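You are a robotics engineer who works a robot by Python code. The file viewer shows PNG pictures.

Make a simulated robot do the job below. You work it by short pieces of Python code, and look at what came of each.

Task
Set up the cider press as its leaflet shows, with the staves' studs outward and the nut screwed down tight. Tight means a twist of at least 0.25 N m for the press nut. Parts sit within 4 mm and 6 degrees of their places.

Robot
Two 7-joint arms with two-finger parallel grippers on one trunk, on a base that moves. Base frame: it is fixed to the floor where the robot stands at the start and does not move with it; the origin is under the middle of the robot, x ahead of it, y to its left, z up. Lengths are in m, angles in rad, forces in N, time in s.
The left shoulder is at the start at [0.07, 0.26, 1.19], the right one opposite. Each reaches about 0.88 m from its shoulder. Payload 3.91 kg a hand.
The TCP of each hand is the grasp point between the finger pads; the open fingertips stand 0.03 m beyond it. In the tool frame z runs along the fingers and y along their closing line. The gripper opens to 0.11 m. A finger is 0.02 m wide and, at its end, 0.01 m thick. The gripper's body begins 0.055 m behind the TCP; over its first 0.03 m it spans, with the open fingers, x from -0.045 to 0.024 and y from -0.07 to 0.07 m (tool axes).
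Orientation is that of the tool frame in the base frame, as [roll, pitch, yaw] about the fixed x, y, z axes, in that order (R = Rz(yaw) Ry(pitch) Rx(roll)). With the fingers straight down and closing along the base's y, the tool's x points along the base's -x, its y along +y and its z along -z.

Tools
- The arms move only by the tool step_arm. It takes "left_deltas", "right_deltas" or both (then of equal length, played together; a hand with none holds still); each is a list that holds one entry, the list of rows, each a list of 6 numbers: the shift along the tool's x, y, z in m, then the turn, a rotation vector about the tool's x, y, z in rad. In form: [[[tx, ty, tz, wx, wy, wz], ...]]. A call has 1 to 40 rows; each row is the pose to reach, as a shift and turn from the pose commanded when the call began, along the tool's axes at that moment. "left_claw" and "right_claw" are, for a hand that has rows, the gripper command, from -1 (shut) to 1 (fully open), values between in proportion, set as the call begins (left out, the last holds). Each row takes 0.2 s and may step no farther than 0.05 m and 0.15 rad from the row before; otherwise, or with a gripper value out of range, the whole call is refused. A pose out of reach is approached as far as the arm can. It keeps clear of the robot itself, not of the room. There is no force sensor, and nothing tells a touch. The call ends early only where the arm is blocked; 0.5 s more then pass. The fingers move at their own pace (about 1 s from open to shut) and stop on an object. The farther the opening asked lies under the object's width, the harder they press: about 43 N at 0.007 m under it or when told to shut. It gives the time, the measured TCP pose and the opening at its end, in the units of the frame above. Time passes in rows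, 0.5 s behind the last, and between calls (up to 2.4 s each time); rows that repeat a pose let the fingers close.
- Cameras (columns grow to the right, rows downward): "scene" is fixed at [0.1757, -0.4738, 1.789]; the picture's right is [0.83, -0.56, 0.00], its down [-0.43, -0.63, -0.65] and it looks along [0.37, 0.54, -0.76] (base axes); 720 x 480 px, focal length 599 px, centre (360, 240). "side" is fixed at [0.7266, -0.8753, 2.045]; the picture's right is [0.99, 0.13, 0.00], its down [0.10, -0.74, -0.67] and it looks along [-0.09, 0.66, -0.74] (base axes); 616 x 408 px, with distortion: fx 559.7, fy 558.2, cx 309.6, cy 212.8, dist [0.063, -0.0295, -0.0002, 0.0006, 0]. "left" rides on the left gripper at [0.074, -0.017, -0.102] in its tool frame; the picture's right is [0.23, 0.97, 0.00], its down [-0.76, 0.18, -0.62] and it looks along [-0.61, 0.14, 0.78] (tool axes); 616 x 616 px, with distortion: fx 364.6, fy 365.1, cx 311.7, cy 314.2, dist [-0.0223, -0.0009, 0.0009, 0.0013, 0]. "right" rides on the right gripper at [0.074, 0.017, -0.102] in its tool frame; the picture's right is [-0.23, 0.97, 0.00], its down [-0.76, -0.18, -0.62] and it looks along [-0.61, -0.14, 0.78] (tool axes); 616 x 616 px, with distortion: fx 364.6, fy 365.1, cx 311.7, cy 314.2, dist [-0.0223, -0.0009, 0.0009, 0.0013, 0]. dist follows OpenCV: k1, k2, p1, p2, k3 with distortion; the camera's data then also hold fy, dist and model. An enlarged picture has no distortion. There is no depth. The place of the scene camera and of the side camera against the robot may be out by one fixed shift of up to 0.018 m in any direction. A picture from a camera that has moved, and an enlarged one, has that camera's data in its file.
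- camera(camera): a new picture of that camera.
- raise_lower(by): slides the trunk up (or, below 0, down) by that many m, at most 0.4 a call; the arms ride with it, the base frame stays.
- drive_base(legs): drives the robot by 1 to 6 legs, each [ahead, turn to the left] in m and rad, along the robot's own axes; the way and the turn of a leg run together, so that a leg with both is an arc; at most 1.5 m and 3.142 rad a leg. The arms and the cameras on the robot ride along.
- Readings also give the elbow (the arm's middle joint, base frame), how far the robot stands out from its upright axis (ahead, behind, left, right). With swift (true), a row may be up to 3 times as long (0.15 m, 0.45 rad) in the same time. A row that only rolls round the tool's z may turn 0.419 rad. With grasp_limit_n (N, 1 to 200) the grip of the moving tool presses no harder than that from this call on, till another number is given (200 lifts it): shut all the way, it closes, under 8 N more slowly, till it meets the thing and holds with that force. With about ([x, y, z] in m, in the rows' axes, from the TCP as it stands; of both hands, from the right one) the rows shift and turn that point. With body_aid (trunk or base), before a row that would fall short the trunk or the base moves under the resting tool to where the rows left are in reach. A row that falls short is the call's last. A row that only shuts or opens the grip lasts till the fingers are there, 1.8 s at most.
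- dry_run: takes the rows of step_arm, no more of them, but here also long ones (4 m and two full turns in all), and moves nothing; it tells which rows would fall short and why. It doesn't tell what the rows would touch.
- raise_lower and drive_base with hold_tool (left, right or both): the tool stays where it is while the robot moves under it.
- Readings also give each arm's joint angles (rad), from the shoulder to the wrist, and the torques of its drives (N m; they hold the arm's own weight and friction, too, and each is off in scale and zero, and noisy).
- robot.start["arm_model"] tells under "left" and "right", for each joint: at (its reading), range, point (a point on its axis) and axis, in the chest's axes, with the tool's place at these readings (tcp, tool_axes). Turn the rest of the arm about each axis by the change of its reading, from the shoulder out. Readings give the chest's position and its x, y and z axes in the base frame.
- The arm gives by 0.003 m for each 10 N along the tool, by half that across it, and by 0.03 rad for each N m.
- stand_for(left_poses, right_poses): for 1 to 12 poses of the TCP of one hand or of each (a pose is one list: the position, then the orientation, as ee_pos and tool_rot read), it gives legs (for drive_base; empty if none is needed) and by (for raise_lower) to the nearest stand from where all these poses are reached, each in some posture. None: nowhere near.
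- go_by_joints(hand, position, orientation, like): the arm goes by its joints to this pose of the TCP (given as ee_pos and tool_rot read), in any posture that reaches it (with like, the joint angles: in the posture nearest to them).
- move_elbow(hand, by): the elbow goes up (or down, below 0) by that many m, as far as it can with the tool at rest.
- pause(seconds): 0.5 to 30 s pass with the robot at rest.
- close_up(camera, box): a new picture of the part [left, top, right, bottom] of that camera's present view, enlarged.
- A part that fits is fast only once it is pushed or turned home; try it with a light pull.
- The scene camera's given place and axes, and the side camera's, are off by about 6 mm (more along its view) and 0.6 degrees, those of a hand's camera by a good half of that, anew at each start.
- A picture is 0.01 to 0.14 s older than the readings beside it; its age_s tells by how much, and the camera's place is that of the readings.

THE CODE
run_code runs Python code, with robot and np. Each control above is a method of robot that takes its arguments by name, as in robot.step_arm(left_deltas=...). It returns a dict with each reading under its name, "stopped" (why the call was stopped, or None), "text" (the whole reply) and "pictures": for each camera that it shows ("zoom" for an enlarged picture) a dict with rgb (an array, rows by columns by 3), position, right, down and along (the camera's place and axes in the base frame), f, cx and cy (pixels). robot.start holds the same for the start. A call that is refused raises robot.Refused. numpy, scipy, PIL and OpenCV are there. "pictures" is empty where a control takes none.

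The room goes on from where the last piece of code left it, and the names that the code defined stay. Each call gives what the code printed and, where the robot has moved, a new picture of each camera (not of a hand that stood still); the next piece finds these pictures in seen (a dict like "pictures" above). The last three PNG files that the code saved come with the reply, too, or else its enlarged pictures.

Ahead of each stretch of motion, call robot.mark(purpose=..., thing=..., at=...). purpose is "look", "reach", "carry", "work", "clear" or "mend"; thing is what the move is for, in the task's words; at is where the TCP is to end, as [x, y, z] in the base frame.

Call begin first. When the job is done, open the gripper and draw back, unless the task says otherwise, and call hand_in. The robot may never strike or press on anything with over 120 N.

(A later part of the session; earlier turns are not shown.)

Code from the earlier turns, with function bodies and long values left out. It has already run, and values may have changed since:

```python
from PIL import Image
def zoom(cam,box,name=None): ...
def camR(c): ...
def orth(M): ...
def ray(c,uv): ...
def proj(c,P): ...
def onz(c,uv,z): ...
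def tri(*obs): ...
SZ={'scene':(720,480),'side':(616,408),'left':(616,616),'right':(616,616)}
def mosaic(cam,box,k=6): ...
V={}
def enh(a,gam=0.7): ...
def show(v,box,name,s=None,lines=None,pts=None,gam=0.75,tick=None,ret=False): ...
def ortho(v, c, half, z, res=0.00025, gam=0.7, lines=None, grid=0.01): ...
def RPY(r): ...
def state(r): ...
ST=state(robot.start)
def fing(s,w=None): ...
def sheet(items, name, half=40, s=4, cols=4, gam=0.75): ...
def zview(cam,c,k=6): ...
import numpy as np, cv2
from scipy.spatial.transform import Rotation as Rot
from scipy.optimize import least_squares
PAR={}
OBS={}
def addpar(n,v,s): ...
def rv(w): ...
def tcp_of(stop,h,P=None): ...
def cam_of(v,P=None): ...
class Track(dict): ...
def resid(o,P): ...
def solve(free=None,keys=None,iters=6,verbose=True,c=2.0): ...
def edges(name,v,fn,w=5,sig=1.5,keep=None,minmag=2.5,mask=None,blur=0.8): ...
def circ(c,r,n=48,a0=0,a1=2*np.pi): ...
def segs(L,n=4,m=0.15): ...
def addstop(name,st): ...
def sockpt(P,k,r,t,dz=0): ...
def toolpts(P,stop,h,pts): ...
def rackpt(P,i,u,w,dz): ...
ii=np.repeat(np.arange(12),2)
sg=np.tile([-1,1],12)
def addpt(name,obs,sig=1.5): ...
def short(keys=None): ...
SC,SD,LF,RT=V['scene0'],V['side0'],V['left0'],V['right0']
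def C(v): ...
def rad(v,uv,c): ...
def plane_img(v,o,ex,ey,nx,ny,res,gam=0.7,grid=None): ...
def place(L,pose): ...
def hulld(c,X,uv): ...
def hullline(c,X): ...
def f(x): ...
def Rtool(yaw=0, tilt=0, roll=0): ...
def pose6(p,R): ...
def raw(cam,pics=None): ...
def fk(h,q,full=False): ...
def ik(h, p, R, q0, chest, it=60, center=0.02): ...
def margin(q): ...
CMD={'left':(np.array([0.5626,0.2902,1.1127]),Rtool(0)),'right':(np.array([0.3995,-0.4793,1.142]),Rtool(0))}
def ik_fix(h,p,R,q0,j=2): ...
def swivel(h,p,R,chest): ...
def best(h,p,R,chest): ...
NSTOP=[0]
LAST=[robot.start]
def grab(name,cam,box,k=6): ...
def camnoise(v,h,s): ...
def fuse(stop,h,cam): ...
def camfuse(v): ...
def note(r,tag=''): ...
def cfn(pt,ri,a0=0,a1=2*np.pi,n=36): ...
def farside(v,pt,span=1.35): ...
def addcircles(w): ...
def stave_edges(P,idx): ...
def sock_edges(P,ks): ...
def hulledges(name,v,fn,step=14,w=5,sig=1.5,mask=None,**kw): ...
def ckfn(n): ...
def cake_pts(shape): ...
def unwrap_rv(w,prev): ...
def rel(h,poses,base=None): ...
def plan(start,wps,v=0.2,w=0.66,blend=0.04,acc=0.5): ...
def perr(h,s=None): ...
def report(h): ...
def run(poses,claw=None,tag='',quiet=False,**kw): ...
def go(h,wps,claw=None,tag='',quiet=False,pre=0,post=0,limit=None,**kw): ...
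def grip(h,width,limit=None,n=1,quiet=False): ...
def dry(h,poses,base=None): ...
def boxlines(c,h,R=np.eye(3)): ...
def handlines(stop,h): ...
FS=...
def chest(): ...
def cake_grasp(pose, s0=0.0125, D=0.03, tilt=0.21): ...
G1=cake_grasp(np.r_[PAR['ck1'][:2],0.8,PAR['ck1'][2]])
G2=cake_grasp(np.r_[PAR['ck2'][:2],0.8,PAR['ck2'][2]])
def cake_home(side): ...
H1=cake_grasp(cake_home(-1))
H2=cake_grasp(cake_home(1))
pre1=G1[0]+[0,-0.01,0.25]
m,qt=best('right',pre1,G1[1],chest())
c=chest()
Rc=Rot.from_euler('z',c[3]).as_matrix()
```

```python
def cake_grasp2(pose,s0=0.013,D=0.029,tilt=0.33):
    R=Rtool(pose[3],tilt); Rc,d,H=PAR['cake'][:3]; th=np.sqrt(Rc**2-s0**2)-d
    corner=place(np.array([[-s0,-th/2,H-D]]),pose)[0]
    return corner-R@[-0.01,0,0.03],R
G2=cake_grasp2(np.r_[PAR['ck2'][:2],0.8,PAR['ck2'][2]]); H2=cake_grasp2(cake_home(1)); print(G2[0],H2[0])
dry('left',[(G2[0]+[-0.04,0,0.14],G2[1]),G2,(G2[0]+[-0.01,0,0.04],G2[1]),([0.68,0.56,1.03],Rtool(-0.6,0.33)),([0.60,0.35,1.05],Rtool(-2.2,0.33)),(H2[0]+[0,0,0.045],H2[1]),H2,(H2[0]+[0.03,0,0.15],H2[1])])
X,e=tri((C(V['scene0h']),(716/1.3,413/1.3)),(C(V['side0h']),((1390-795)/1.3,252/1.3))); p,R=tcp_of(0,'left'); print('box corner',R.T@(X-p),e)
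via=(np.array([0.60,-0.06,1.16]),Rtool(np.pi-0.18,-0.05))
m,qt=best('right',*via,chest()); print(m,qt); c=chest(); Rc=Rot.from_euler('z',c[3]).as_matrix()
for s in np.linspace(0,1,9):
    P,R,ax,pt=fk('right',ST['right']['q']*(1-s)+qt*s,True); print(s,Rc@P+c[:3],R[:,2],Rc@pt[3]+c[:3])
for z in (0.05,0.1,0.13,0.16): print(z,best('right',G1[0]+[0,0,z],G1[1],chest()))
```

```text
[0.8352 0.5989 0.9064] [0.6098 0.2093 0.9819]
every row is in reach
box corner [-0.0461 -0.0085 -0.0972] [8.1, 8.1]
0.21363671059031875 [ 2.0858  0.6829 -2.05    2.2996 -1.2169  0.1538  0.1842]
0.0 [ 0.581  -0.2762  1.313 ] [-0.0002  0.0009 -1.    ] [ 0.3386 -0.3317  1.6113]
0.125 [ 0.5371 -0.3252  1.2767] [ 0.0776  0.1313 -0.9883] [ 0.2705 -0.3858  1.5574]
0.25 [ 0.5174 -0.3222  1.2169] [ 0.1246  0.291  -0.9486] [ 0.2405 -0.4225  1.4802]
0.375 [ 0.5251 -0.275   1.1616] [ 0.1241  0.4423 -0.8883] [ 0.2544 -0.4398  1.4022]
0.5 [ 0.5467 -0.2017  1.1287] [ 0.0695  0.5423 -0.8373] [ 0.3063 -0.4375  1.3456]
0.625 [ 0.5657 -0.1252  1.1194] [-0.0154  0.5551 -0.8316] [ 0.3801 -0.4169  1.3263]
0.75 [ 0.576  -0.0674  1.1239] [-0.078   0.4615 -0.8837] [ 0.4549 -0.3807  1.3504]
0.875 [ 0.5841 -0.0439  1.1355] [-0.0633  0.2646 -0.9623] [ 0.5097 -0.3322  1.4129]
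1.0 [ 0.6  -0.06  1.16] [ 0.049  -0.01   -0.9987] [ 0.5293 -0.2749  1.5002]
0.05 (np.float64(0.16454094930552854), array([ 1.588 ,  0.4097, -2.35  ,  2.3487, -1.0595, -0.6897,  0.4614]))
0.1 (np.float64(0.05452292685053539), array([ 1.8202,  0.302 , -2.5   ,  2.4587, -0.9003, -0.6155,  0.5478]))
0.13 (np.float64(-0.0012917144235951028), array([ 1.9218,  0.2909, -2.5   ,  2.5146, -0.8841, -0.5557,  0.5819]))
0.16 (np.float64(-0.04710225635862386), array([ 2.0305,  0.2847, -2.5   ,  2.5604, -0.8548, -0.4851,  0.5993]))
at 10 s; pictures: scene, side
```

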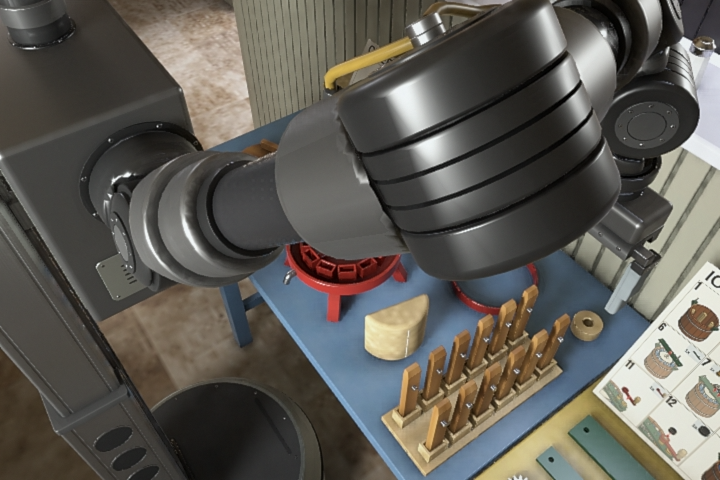

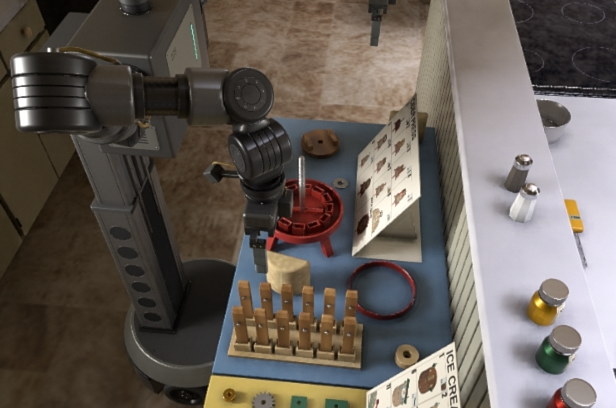

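```python
c=chest()
tests={'ck lift':(G1[0]+[0.01,0.03,0.13],G1[1]),'ckp':(H1[0]+[0,0,0.05],H1[1]),'ckp up':(H1[0]+[-0.02,0,0.1],H1[1]),'s0':([0.488,-0.156,0.97],Rtool(np.pi)),'s0 up':([0.488,-0.156,1.03],Rtool(np.pi)),'s0 way':([0.5,-0.03,1.09],Rtool(np.pi)),'s6':([0.489,-0.226,0.97],Rtool(np.pi)),'s6 up':([0.489,-0.226,1.04],Rtool(np.pi)),'k7':([0.512,0.134,1.09],Rtool(np.pi)),'k8':([0.54,0.106,1.09],Rtool(np.pi)),'k2':([0.616,0.238,1.09],Rtool(np.pi)),'k3':([0.578,0.248,1.09],Rtool(np.pi)),'k4':([0.54,0.238,1.09],Rtool(np.pi)),'k4h':([0.54,0.238,1.24],Rtool(np.pi)),'k9h':([0.578,0.096,1.24],Rtool(np.pi)),'k0':([0.654,0.172,1.09],Rtool(np.pi))}
for k,(p,R) in tests.items():
    print(k,[round(best('right',p,R,np.r_[c[:2],z,c[3]])[0],2) for z in (1.36,1.39,1.42)],best('right',p,R,np.r_[c[:2],1.41,c[3]])[1])
print(best('left',*G2,np.r_[c[:2],1.42,c[3]]),best('left',*H2,np.r_[c[:2],1.42,c[3]]))
```

```text
ck lift [np.float64(0.05), np.float64(0.1), np.float64(0.17)] [ 1.6972  0.285  -2.35    2.3698 -1.0471 -0.5867  0.5879]
ckp [np.float64(0.27), np.float64(0.32), np.float64(0.36)] [ 1.6647 -0.05   -2.2     2.1538 -1.0903 -0.4286  0.5652]
ckp up [np.float64(0.15), np.float64(0.18), np.float64(0.23)] [ 1.7242 -0.0436 -2.05    2.2992 -1.2404 -0.3543  0.7271]
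s0 [np.float64(0.15), np.float64(0.22), np.float64(0.3)] [ 1.2108  1.0498 -1.9     2.2363 -1.1446 -0.5272 -0.4517]
s0 up [np.float64(0.03), np.float64(0.08), np.float64(0.15)] [ 1.6842  0.9823 -2.35    2.3868 -1.0167 -0.4298 -0.2973]
s0 way [np.float64(-0.06), np.float64(-0.02), np.float64(0.02)] [ 1.9471  0.36   -2.5     2.5064 -0.7758 -0.3397  0.2779]
s6 [np.float64(0.25), np.float64(0.32), np.float64(0.4)] [ 1.2183  1.2441 -1.9     2.1404 -1.0427 -0.4375 -0.7567]
s6 up [np.float64(0.12), np.float64(0.17), np.float64(0.23)] [ 1.4416  1.3052 -1.9     2.3019 -1.2447 -0.3233 -0.6036]
k7 [np.float64(0.2), np.float64(0.23), np.float64(0.27)] [ 1.7667  0.0272 -2.05    2.2569 -1.0771 -0.1332  0.5957]
k8 [np.float64(0.23), np.float64(0.26), np.float64(0.3)] [ 1.7545  0.1467 -2.05    2.2271 -1.0996 -0.1192  0.4551]
k2 [np.float64(0.27), np.float64(0.25), np.float64(0.25)] [ 1.7641 -0.1524 -2.05    1.67   -1.0473  0.1422  0.2612]
k3 [np.float64(0.25), np.float64(0.25), np.float64(0.24)] [ 1.6706 -0.1517 -1.9     1.7465 -1.215   0.0384  0.3363]
k4 [np.float64(0.25), np.float64(0.24), np.float64(0.24)] [ 1.6781 -0.1555 -1.9     1.8976 -1.2097 -0.0079  0.4817]
k4h [np.float64(0.32), np.float64(0.31), np.float64(0.29)] [ 2.0534 -0.0989 -1.75    1.9858 -1.164   0.3479  0.5607]
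k9h [np.float64(0.33), np.float64(0.31), np.float64(0.31)] [ 2.1005  0.2705 -1.9     2.2056 -1.1255  0.3074  0.367 ]
k0 [np.float64(0.41), np.float64(0.39), np.float64(0.38)] [ 1.7457  0.0235 -2.05    1.694  -1.0796  0.1177  0.1048]
(np.float64(0.7305498580644834), array([ 0.6791,  0.3291, -0.1   ,  0.7811, -0.682 , -1.0097,  0.5875])) (np.float64(0.30964264821809834), array([ 1.4161, -0.0918, -2.05  ,  1.277 , -1.1408,  0.3067, -0.1783]))
at 10 s; pictures: none, as the robot has not moved
```

```python
robot.mark(purpose='reach',thing='near cake half',at=[float(x) for x in G1[0]])
r=note(robot.raise_lower(by=0.05),'raise')
CMD['left']=(CMD['left'][0]+[0,0,0.05],CMD['left'][1]); CMD['right']=(CMD['right'][0]+[0,0,0.05],CMD['right'][1])
via=(np.array([0.585,-0.045,1.13]),Rtool(np.pi-0.18,-0.1))
m,qt=best('right',*via,chest()); print(m,qt)
p6=pose6(*via)
r=robot.go_by_joints(hand='right',position=p6[:3],orientation=p6[3:],like=[float(x) for x in qt]); CMD['right']=via; note(r,'via'); report('right'); report('left'); print(r['text'])
```

```text
0.16505317525448282 [ 2.0262  0.5231 -2.35    2.3482 -0.9462 -0.1576  0.2781]
right t 15.6 p [ 0.5855 -0.0443  1.1301] err mm [0.5 0.7 0.1] mrad [3.2 3.5 3.3] w 0.1098 chest z 1.4096 
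   q [ 1.997  0.548 -2.3    2.342 -0.991 -0.152  0.269] tq [14.88 -2.44  6.37  0.08 -0.09 -0.25  0.08]
left t 15.6 p [0.7307 0.4996 1.3327] err mm [ 0.2  2.1 -0.8] mrad [-0.4  2.   0.3] w 0.1101 chest z 1.4096 
   q [ 2.187  0.517 -2.047  1.522 -1.459  0.534  2.478] tq [21.05 -3.04  5.84 -3.42 -0.1  -0.08 -0.1 ]
clock: 15.6
left_ee_pos: [0.7307, 0.4996, 1.3327]
left_tool_rot: [3.142, -0.002, -3.123]
left_width: 0.1101
left_joint angles: [2.187, 0.517, -2.047, 1.522, -1.459, 0.534, 2.478]
left_joint torques: [21.05, -3.04, 5.84, -3.42, -0.1, -0.08, -0.1]
left_elbow: [0.5239, 0.6307, 1.5974]
right_ee_pos: [0.5855, -0.0443, 1.1301]
right_tool_rot: [-3.139, -0.096, -0.177]
right_width: 0.1098
right_joint angles: [1.997, 0.548, -2.3, 2.342, -0.991, -0.152, 0.269]
right_joint torques: [14.88, -2.44, 6.37, 0.08, -0.09, -0.25, 0.08]
right_elbow: [0.5657, -0.2311, 1.5277]
trunk travel left (down, up): [-0.919, 0.021]
robot x, y, heading: [0.1729, 0.1989, 0.021]
stands out: [0.616, 0.284, 0.505, 0.517]
chest position: [0.174, 0.1984, 1.4096]
chest axes: [[0.9998, 0.0187, -0.0003], [-0.0187, 0.9998, 0.0], [0.0003, 0.0, 1.0]]
at 16 s; pictures: scene, right, left, side
```

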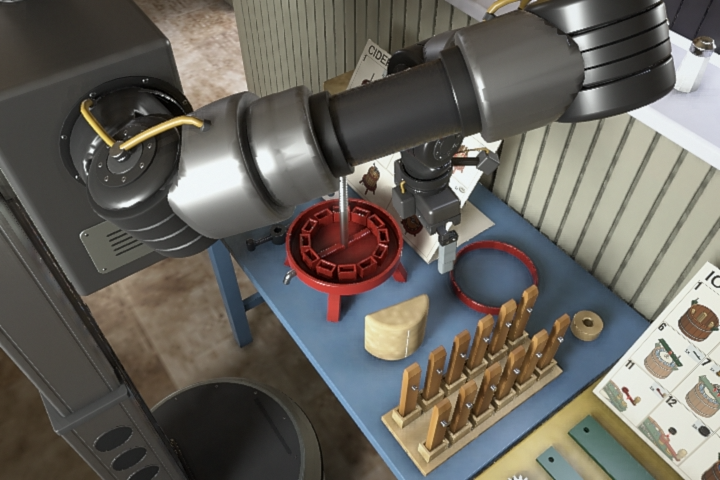

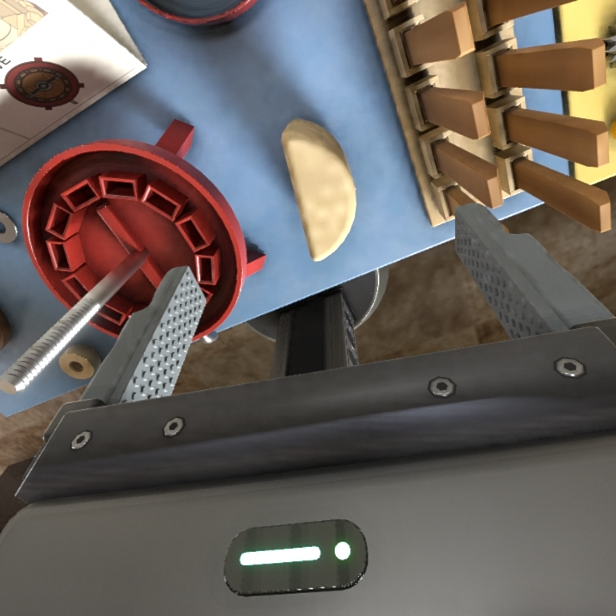

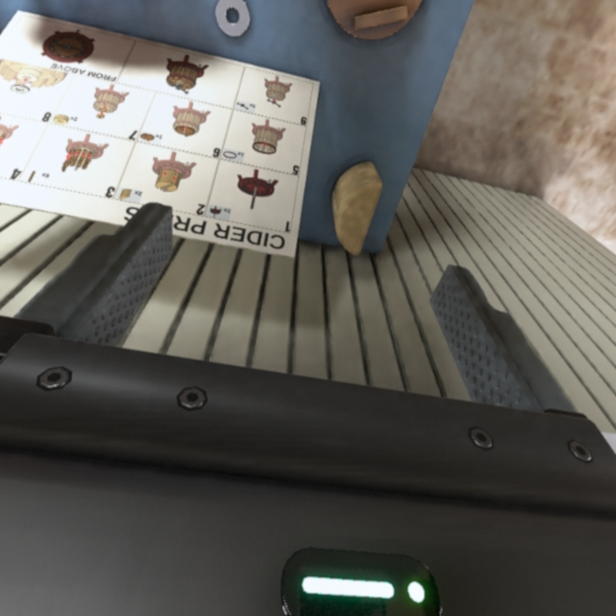

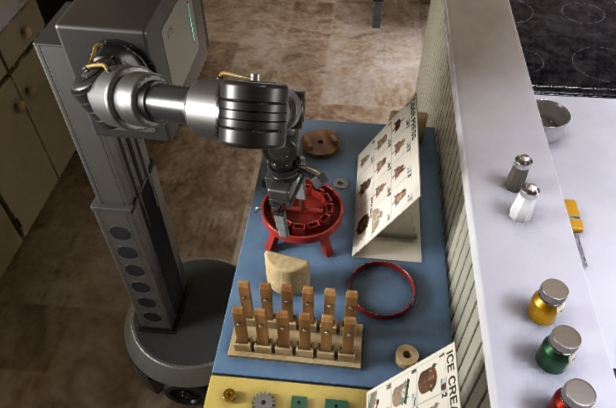

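```python
R4=grab('right4','right',[0,0,616,400],4)
S4=grab('scene4h','scene',[385,190,505,280]); D4=grab('side4h','side',[240,175,343,243])
def socklines(ks=range(12)):
    return [sockpt(PAR,[k]*5,[-1,1,1,-1,-1],[-1,-1,1,1,-1]) for k in ks]
show(C(R4),[0,450,1100,1600],'m1.png',s=1,lines=socklines()+[circ(PAR['pt','spin'],0.006)[0]],gam=0.8)
show(C(R4),[1000,0,2460,1100],'m2.png',s=1,lines=[hullline(C(R4),ckfn('ck1')(PAR))],pts=rackpt(PAR,ii,sg*PAR['stave'][0],PAR['stave'][1],0),gam=1)
fsp=lambda stop,h,side,w=0.11: (lambda P: toolpts(P,stop,h,[[s*P['fscrew'][0],side*(w/2+P['fscrew'][1]),P['fscrew'][2]] for s in (1,-1)]))
sheet([(v,p) for v in (S4,D4) for p in proj(C(v),fsp(NSTOP[0],'right',1)(PAR))],'m3.png',half=16,s=7,cols=6); print(NSTOP)
```

```text
[4]
at 16 s; pictures: m1.png, m2.png, m3.png
```

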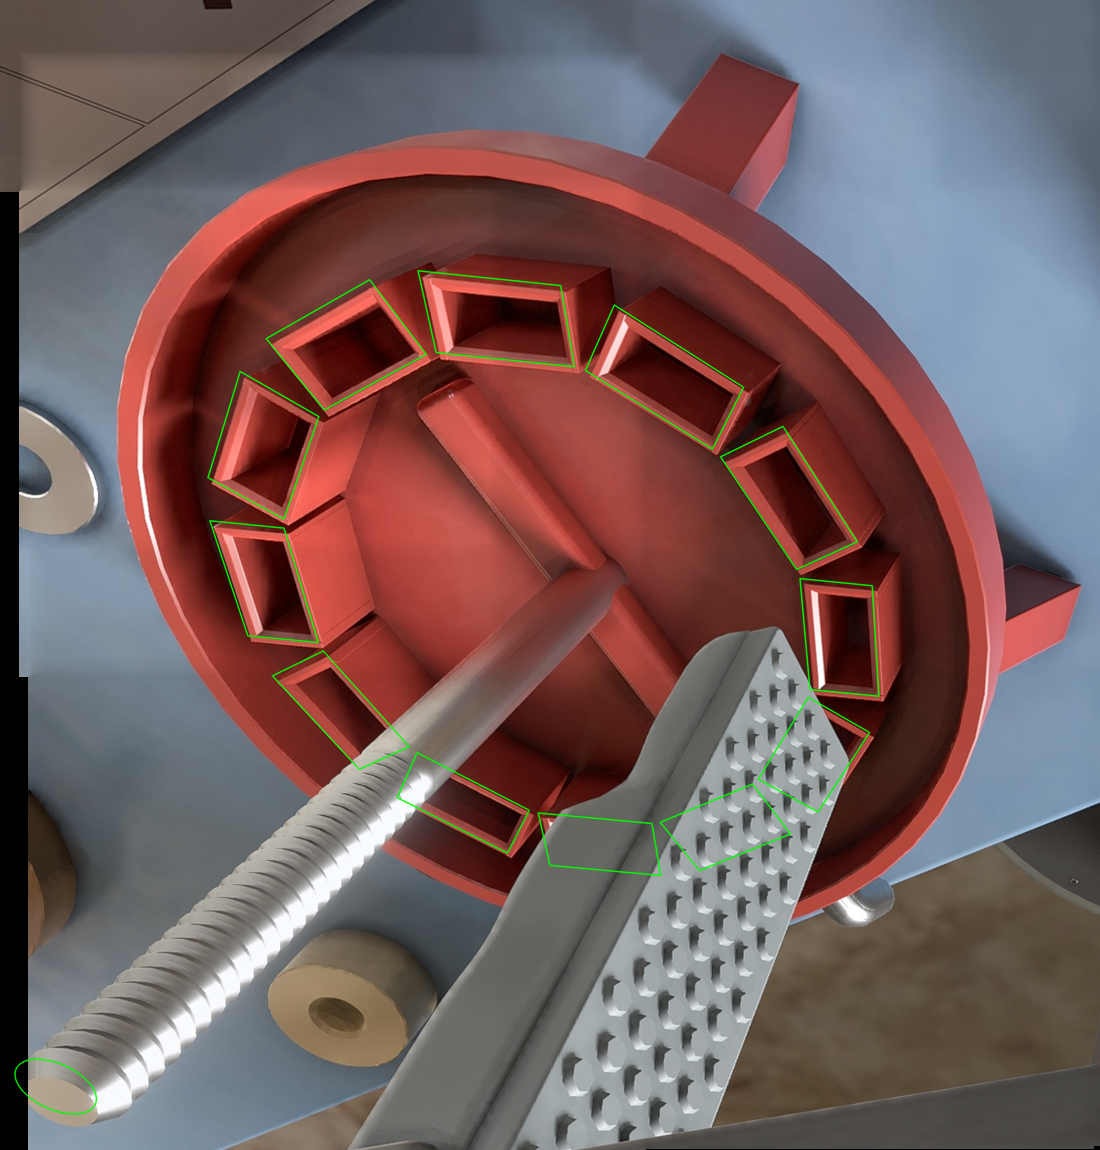

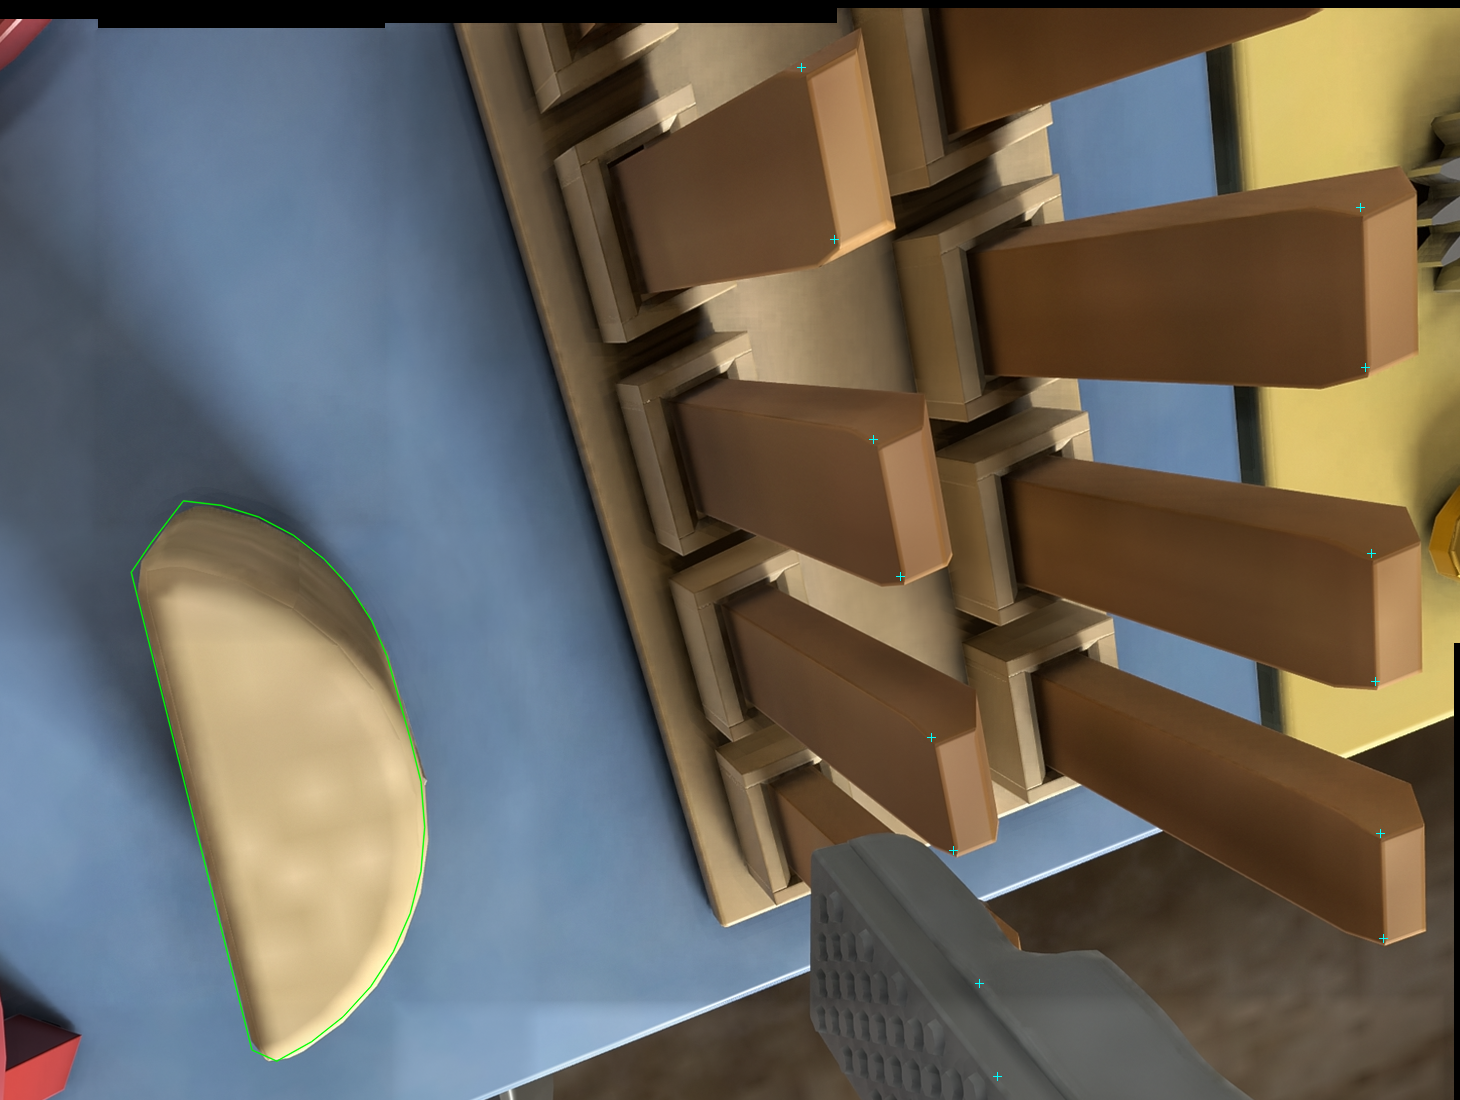

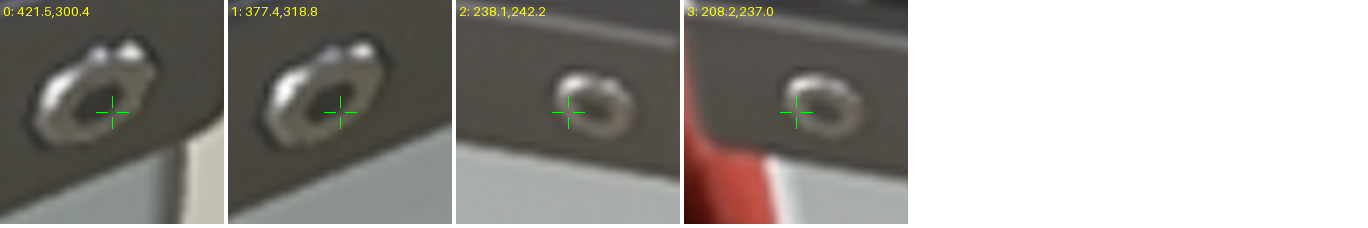

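```python
OBS['fs','scene4h']=(S4,fsp(4,'right',1),np.array([(419.4,299.4),(376.0,317.9)]),None,0.8)
OBS['fs','side4h']=(D4,fsp(4,'right',1),np.array([(241.8,241.4),(212.0,236.3)]),None,0.8)
pk4={3:[(839,248),(807,77)],2:[(904,584),(878,448)],1:[(957,856),(936,744)],8:[(1368,376),(1364,215)],7:[(1379,688),(1374,560)],6:[(1386,945),(1384,840)]}
i4=np.repeat(list(pk4),2); s4=np.tile([-1,1],len(pk4))
OBS['stop','right4']=(R4,lambda P: rackpt(P,i4,s4*P['stave'][0],P['stave'][1],0),np.array(sum(pk4.values(),[]),float)+[1000,0],None,2)
pks=np.array([(0,1,1,421,274),(0,1,-1,564,289),(0,-1,-1,578,371),(11,1,1,618,309),(11,-1,-1,717,453),(9,-1,1,803,583),(9,1,1,876,589),(9,1,-1,882,700),(3,1,-1,213,524),(3,-1,1,322,647),(2,1,-1,243,376)],float)
OBS['sp','right4']=(R4,(lambda P: sockpt(P,pks[:,0],pks[:,1],pks[:,2])),pks[:,3:]+[0,450],None,2)
OBS['pt','block1','right4']=(R4,lambda P:P['pt','block1'][None],np.array([[337,1017+450.]]),None,2.5)
OBS['pt','spin','right4']=(R4,lambda P:P['pt','spin'][None],np.array([[61,1098+450.]]),None,2.5)
SIG=solve(iters=4,verbose=False)
def stave_top(P,idx):
    s=P['stave']; L=[]
    for i in idx:
        c=rackpt(P,[i]*4,np.array([-1,1,1,-1])*s[0],np.array([1,1,-1,-1])*s[1],0); L+=[[c[j],c[(j+1)%4]] for j in range(4)]
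    return segs(L,3,0.25)
for w in (4,3):
    edges(('e','sock','right4'),R4,lambda P: sock_edges(P,[0,1,2,3,9,10,11]),w=w)
    edges(('e','sock','left0'),LF,lambda P: sock_edges(P,[1,2,3,4,5,7,8,9]),w=w)
    edges(('e','sock','scene0'),SC,lambda P: sock_edges(P,[0,1,3,4,5,6,7,8,9,10,11]),w=w)
    edges(('e','sock','side0'),SD,lambda P: sock_edges(P,[0,1,2,4,5,6,7,8,9,10,11]),w=w)
    edges(('e','stop','right4'),R4,lambda P: stave_top(P,list(pk4)),w=w+1)
    edges(('e','block1','right4'),R4,cfn('block1',2,*farside(R4,'block1'),n=20),w=w)
    hulledges(('ck1','right4'),R4,ckfn('ck1'),w=w+3,step=30)
    SIG=solve(iters=3,verbose=False)
short([('cam',c) for c in SZ]+['base','sock','rack','stave','fscrew','fing','cake','ck1','ck2','table',('pt','spin'),('pt','washer'),('pt','block1'),('pt','block2'),('pt','hoop')]+[('tcp',s,h) for s,h in ((0,'left'),(0,'right'),(2,'left'),(2,'right'),(4,'right'))])
G1=cake_grasp(np.r_[PAR['ck1'][:2],0.8,PAR['ck1'][2]]); H1=cake_grasp(cake_home(-1)); print(G1[0],H1[0])
dry('right',[(G1[0]+[0,0,0.07],G1[1]),G1,(G1[0]+[0.005,0.005,0.04],G1[1]),(G1[0]+[0.02,0.04,0.125],Rtool(np.pi-0.1,-0.21)),(H1[0]+[0,-0.006,0.045],H1[1]),H1,(H1[0]+[-0.015,0,0.07],H1[1]),([0.6,-0.05,1.1],Rtool(np.pi))])
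```

```text
('cam', 'scene') [ 0.0028 -0.0008 -0.0032 -0.001   0.0001  0.005 ] [0.0006 0.0005 0.0009 0.0005 0.0005 0.0006]
('cam', 'side') [ 0.006  -0.0038 -0.0011  0.0023 -0.0012 -0.0022] [0.0007 0.0007 0.0012 0.0005 0.0005 0.0006]
('cam', 'left') [-0.002  -0.0003  0.0022 -0.0017  0.0025  0.0034] [0.0002 0.0001 0.0005 0.0006 0.0009 0.0007]
('cam', 'right') [ 0.0013 -0.002  -0.0021  0.0008  0.0012  0.0059] [0.0002 0.0001 0.0005 0.0005 0.0007 0.0006]
base [0.5773 0.1715 0.9027 0.0175] [0.0003 0.0003 0.0006 0.0007]
sock [0.076  0.0165 0.0095] [0.0001 0.     0.    ]
rack [ 0.487  -0.1565  0.9807  0.0201  0.05    0.07  ] [0.0003 0.0003 0.0005 0.0007 0.     0.0001]
stave [0.0107 0.0035 0.013  0.006  0.014  0.048  0.0141] [0.     0.     0.003  0.002  0.01   0.0003 0.0001]
fscrew [ 0.0055  0.0161 -0.0476] [0.0001 0.0003 0.0006]
fing [0.0097 0.0555 0.0304] [0.0001 0.0001 0.0004]
cake [0.0637 0.0097 0.1104 0.0054 0.0031 0.0026 0.0055] [0.0001 0.0002 0.0009 0.0005 0.0008 0.0003 0.0002]
ck1 [ 0.5662 -0.0124 -0.1822] [0.0003 0.0003 0.0019]
ck2 [0.866  0.6254 0.0234] [0.0005 0.0006 0.0036]
table [0.801] [0.0006]
('pt', 'spin') [0.5776 0.1717 1.0825] [0.0003 0.0003 0.0006]
('pt', 'washer') [0.669  0.3726 0.8035] [0.0004 0.0004 0.0007]
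('pt', 'block1') [0.453  0.4274 0.8222] [0.0004 0.0005 0.0007]
('pt', 'block2') [ 0.8819 -0.2046  0.8221] [0.0005 0.0004 0.0008]
('pt', 'hoop') [ 0.8141 -0.0174  0.8204] [0.0004 0.0004 0.0008]
('tcp', 0, 'left') [-0.0003  0.0001  0.0008 -0.0003  0.0006 -0.0002] [0.0003 0.0003 0.0003 0.0006 0.0007 0.0007]
('tcp', 0, 'right') [ 0.0001 -0.0005 -0.0004 -0.001   0.0002 -0.0005] [0.0004 0.0004 0.0004 0.0008 0.0009 0.0008]
('tcp', 2, 'left') [ 0.0001 -0.0002 -0.0002 -0.0005 -0.0002  0.0001] [0.0003 0.0004 0.0004 0.0007 0.0008 0.0008]
('tcp', 2, 'right') [-0.0002  0.0002 -0.0001 -0.0006 -0.0004 -0.0002] [0.0003 0.0003 0.0003 0.0006 0.0007 0.0006]
('tcp', 4, 'right') [ 0.0003  0.0004 -0.0003 -0.0009  0.0002  0.0001] [0.0002 0.0002 0.0002 0.0006 0.0007 0.0006]
[ 0.5334 -0.0331  0.9077] [0.5494 0.1342 0.9844]
every row is in reach
at 16 s; pictures: scene, side
```

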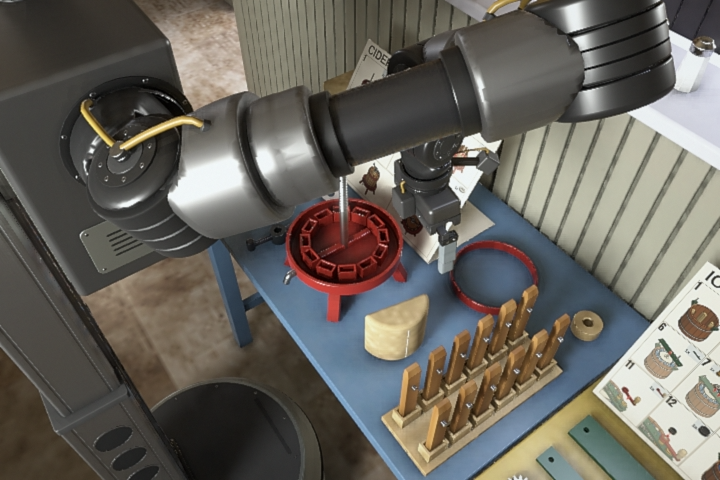

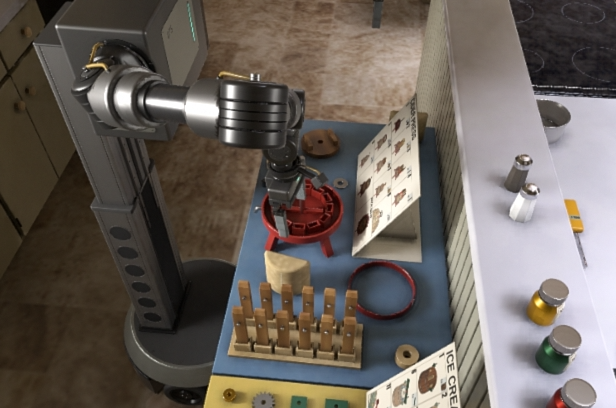

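```python
go('right',[(G1[0]+[0,0,0.075],G1[1],0.2,0.04),(G1[0],G1[1],0.1)],claw=0.076,tag='to ck1')
s=ST['right']; print((s['p_read']-CMD['right'][0])*1000,(s['p_cam']-CMD['right'][0])*1000)
```

```text
right t 17.9 p [ 0.5336 -0.0328  0.9065] err mm [ 0.2  0.3 -1.2] mrad [-1.5  0.3  3.9] w 0.076 chest z 1.4095 
   q [ 1.237  0.536 -2.176  2.075 -1.004 -0.819  0.082] tq [14.08  1.27  6.57  2.9   0.12 -0.22  0.04]
Traceback (most recent call last):
  File "code43", line 3, in <module>
    s=ST['right']; print((s['p_read']-CMD['right'][0])*1000,(s['p_cam']-CMD['right'][0])*1000)
                          ~^^^^^^^^^^
KeyError: 'p_read'
at 18 s; pictures: scene, right, side
```

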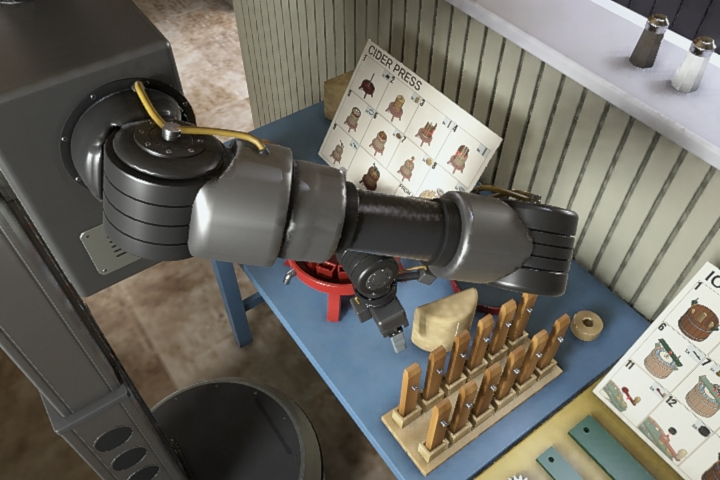

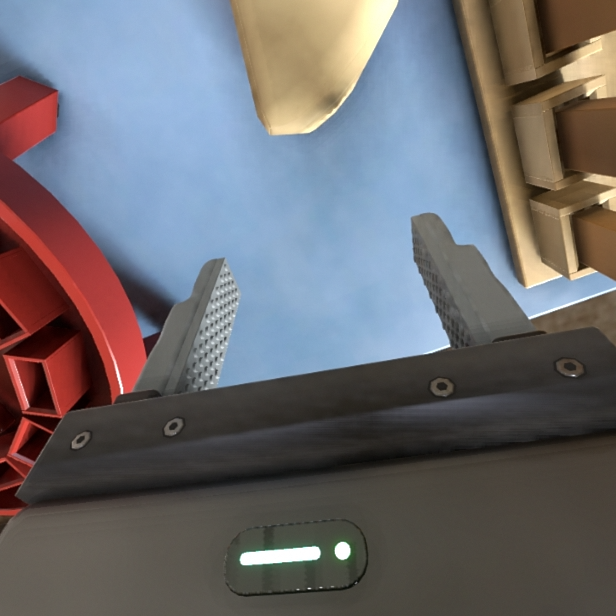

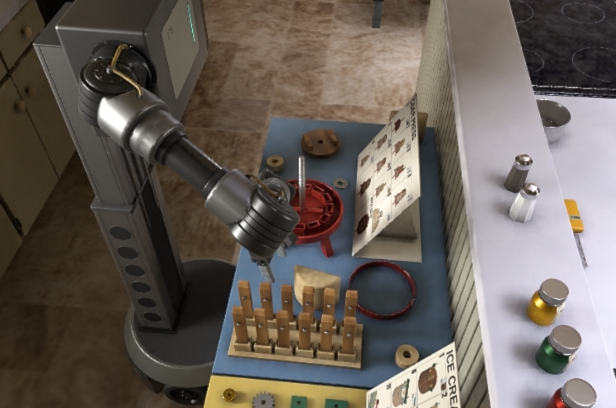

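```python
for p,R in plan(via,[(G1[0]+[0,0,0.075],G1[1],0.2,0.04),(G1[0],G1[1],0.1)]): print(p,Rot.from_matrix(R).as_euler('xyz'))
print(LAST[0]['text'])
S5=grab('scene5','scene',[340,240,600,420],4); D5=grab('side5','side',[215,225,425,380],4); R5=grab('right5','right',[100,0,616,200],3)
show(C(S5),[0,0,S5['rgb'].shape[1],S5['rgb'].shape[0]],'m1.png',s=1.3,lines=[hullline(C(S5),ckfn('ck1')(PAR))],pts=rackpt(PAR,ii,sg*PAR['stave'][0],PAR['stave'][1],0),gam=1)
show(C(D5),[0,0,D5['rgb'].shape[1],D5['rgb'].shape[0]],'m2.png',s=1.5,lines=[hullline(C(D5),ckfn('ck1')(PAR)),circ(PAR['pt','hoop'],0.087)[0]],pts=rackpt(PAR,ii,sg*PAR['stave'][0],PAR['stave'][1],0),gam=1)
show(C(R5),[0,0,R5['rgb'].shape[1],R5['rgb'].shape[0]],'m3.png',s=0.9,gam=1)
```

```text
[ 0.5802 -0.0439  1.1163] [ 3.1416 -0.1102 -0.1802]
[ 0.5697 -0.0415  1.0863] [ 3.1416 -0.1326 -0.1807]
[ 0.5573 -0.0386  1.0509] [ 3.1416 -0.159  -0.1812]
[ 0.545  -0.0358  1.0157] [ 3.1416 -0.1852 -0.1817]
[ 0.5372 -0.034   0.9847] [ 3.1416 -0.202  -0.1821]
[ 0.534  -0.0333  0.9597] [ 3.1416 -0.2087 -0.1822]
[ 0.5334 -0.0331  0.9397] [ 3.1416 -0.21   -0.1822]
[ 0.5334 -0.0331  0.9209] [ 3.1416 -0.21   -0.1822]
[ 0.5334 -0.0331  0.9077] [ 3.1416 -0.21   -0.1822]
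clock: 17.9
left_ee_pos: [0.7305, 0.4994, 1.3329]
left_tool_rot: [3.142, 0.0, -3.123]
left_width: 0.1101
left_joint angles: [2.19, 0.515, -2.049, 1.518, -1.461, 0.538, 2.475]
left_joint torques: [20.43, -3.64, 5.57, -3.4, -0.12, -0.11, -0.05]
left_elbow: [0.5235, 0.6276, 1.5942]
right_ee_pos: [0.5336, -0.0328, 0.9065]
right_tool_rot: [3.14, -0.21, -0.178]
right_width: 0.076
right_joint angles: [1.237, 0.536, -2.176, 2.075, -1.004, -0.819, 0.082]
right_joint torques: [14.08, 1.27, 6.57, 2.9, 0.12, -0.22, 0.04]
right_elbow: [0.5644, -0.2285, 1.2812]
right joints allow a turn about the tool's z of: [2.967, -3.142]
trunk travel left (down, up): [-0.919, 0.021]
robot x, y, heading: [0.1729, 0.1989, 0.021]
stands out: [0.616, 0.284, 0.504, 0.509]
chest position: [0.1752, 0.1992, 1.4095]
chest axes: [[0.9998, 0.0187, -0.0001], [-0.0187, 0.9998, 0.0001], [0.0001, -0.0001, 1.0]]
at 18 s; pictures: m1.png, m2.png, m3.png
```

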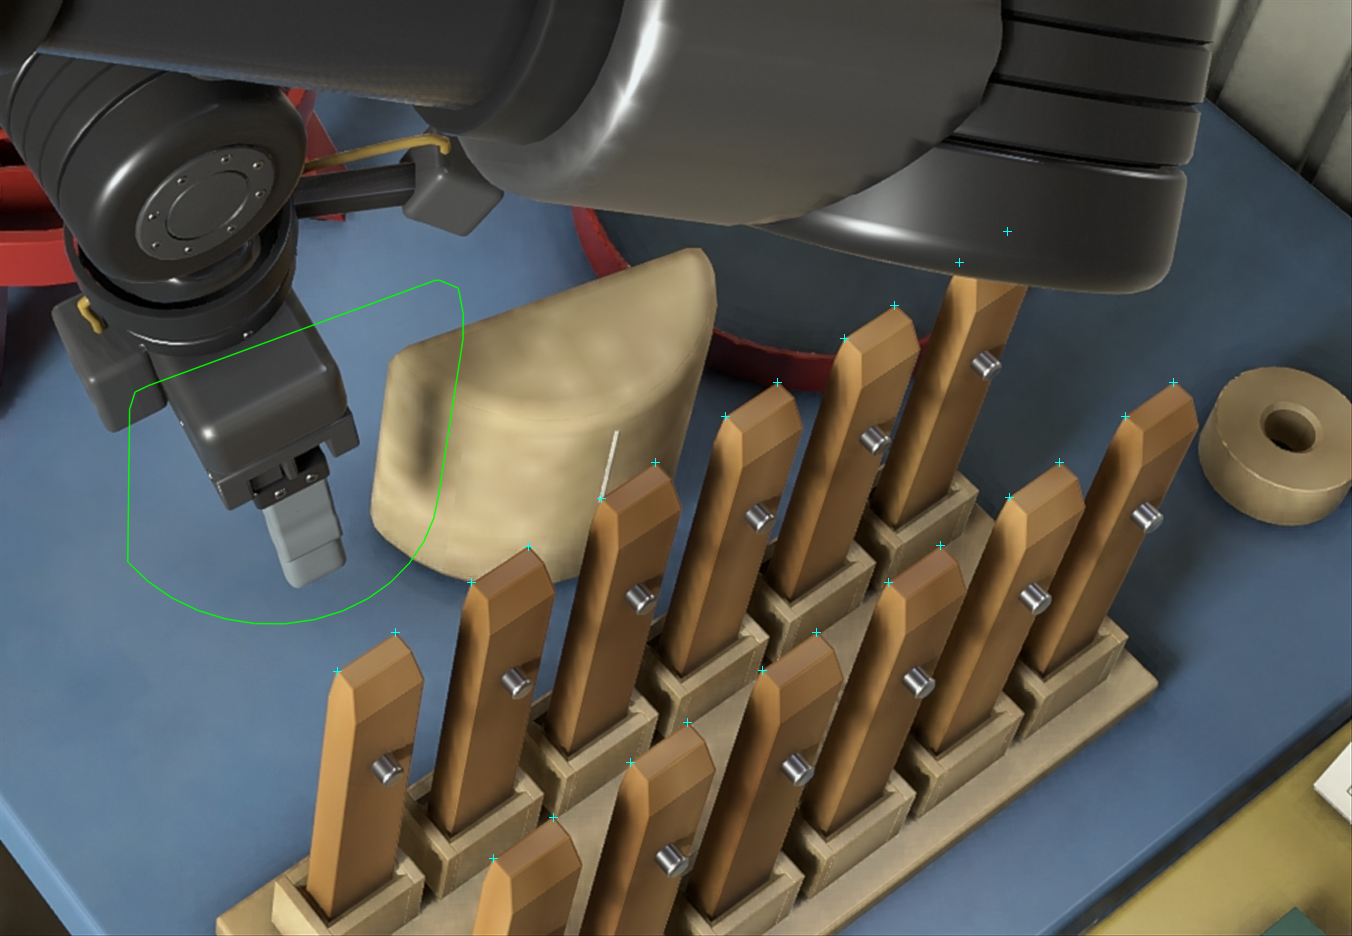

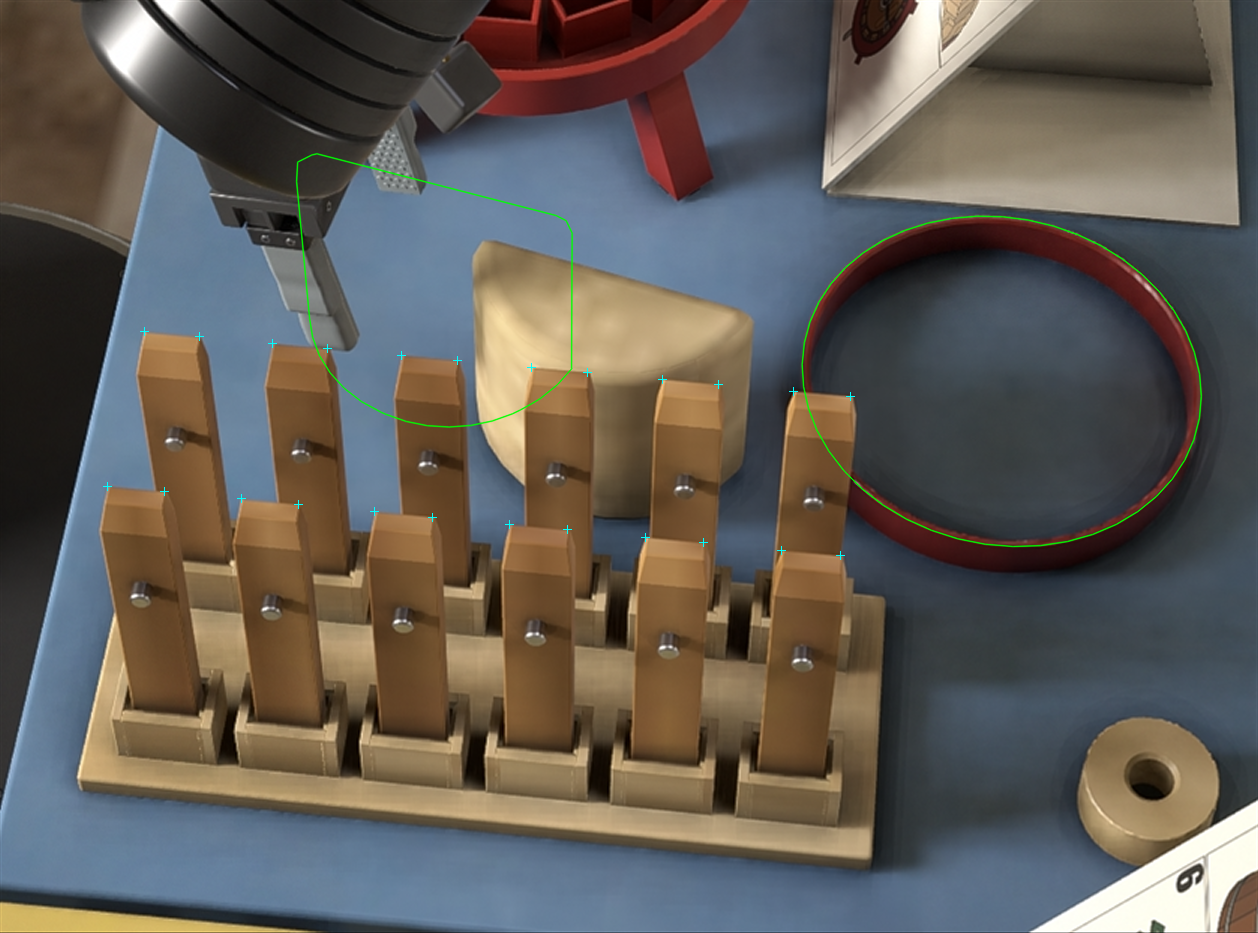

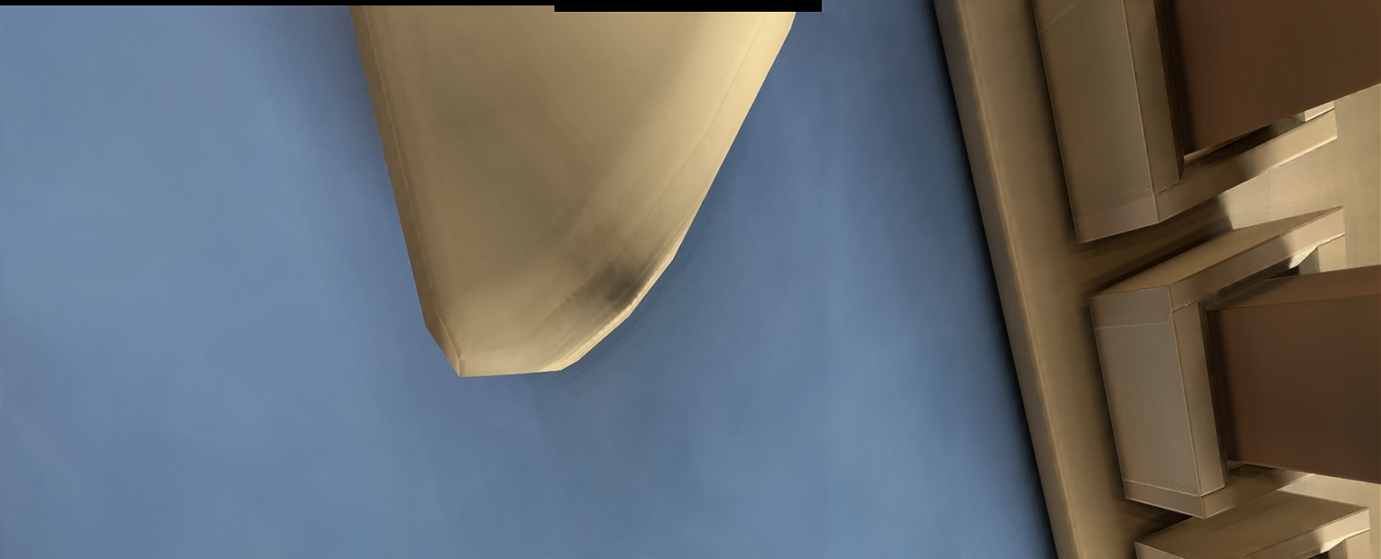

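```python
addpar('ck1b',[0.644,-0.045,-0.18],[0.02,0.02,0.2])
sil_s=np.array([(400,352),(520,308),(680,250),(700,249),(715,275),(712,330),(690,430),(440,570),(385,535),(372,505),(378,440),(392,362)],float)/1.3
sil_d=np.array([(487,241),(600,272),(735,308),(752,322),(749,400),(742,470),(620,517),(500,465),(477,400),(473,262)],float)/1.5
sil_r=np.array([(355,20),(425,322),(460,375),(560,370),(630,316),(675,255),(790,25)],float)/0.9
def f(x):
    A=place(cake_pts(PAR['cake']),np.r_[x[:2],PAR['table'],x[2]])
    return np.r_[hulld(C(S5),A,sil_s),hulld(C(D5),A,sil_d),0.3*hulld(C(R5),A,sil_r)]
r=least_squares(f,PAR['ck1b'],x_scale=0.001,loss='soft_l1'); print(r.x,np.round(r.fun,1)); PAR['ck1b'][:]=r.x
A=ckfn('ck1b')(PAR)
ims=[show(C(S5),[250,150,600,480],'',s=2,lines=[hullline(C(S5),A)],gam=1,ret=True),show(C(D5),[250,100,600,430],'',s=2,lines=[hullline(C(D5),A)],gam=1,ret=True)]
Image.fromarray(np.hstack([np.array(i) for i in ims])).save('m1.png')
G1b=cake_grasp(np.r_[r.x[:2],0.8,r.x[2]]); print(G1b[0], G1[1].T@(G1b[0]-G1[0]))
```

```text
[ 0.6477 -0.0496 -0.2017] [-1.3 -0.7  0.5  1.6 -0.3 -1.   2.2 -1.1 -1.4  0.3  1.9 -0.4  0.3 -1.1 -0.1 -0.4 -0.6  2.1 -1.7  1.  -0.2 -0.2 -0.8  0.2  1.  -0.3  0.4  0.1 -0.2]
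[ 0.6145 -0.0698  0.9077] [0.0845 0.0213 0.018 ]
at 18 s; pictures: m1.png
```

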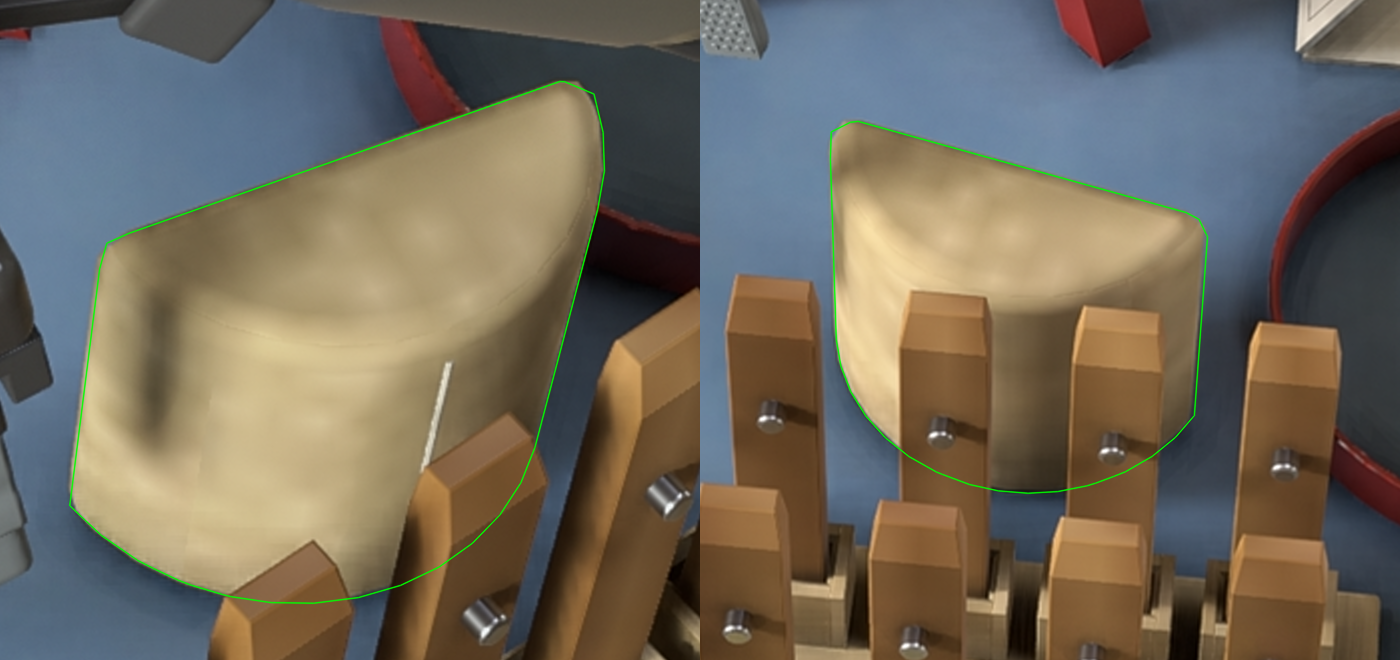

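```python
robot.mark(purpose='mend',thing='near cake half (it had shifted)',at=[float(x) for x in G1b[0]])
ch=np.array([np.cos(PAR['ck1b'][2]),np.sin(PAR['ck1b'][2]),0])
go('right',[(G1b[0]-0.055*ch,G1b[1],0.1,0.015),(G1b[0],G1b[1],0.08)],tag='to ck1b')
```

```text
right t 19.7 p [ 0.6155 -0.0692  0.9058] err mm [ 1.   0.6 -1.9] mrad [-0.6  0.1  3.5] w 0.076 chest z 1.4098 
   q [ 1.302  0.63  -2.142  1.859 -0.862 -0.607 -0.223] tq [14.89  1.21  7.05  1.9   0.2  -0.39  0.08]
at 20 s; pictures: scene, right, side
```

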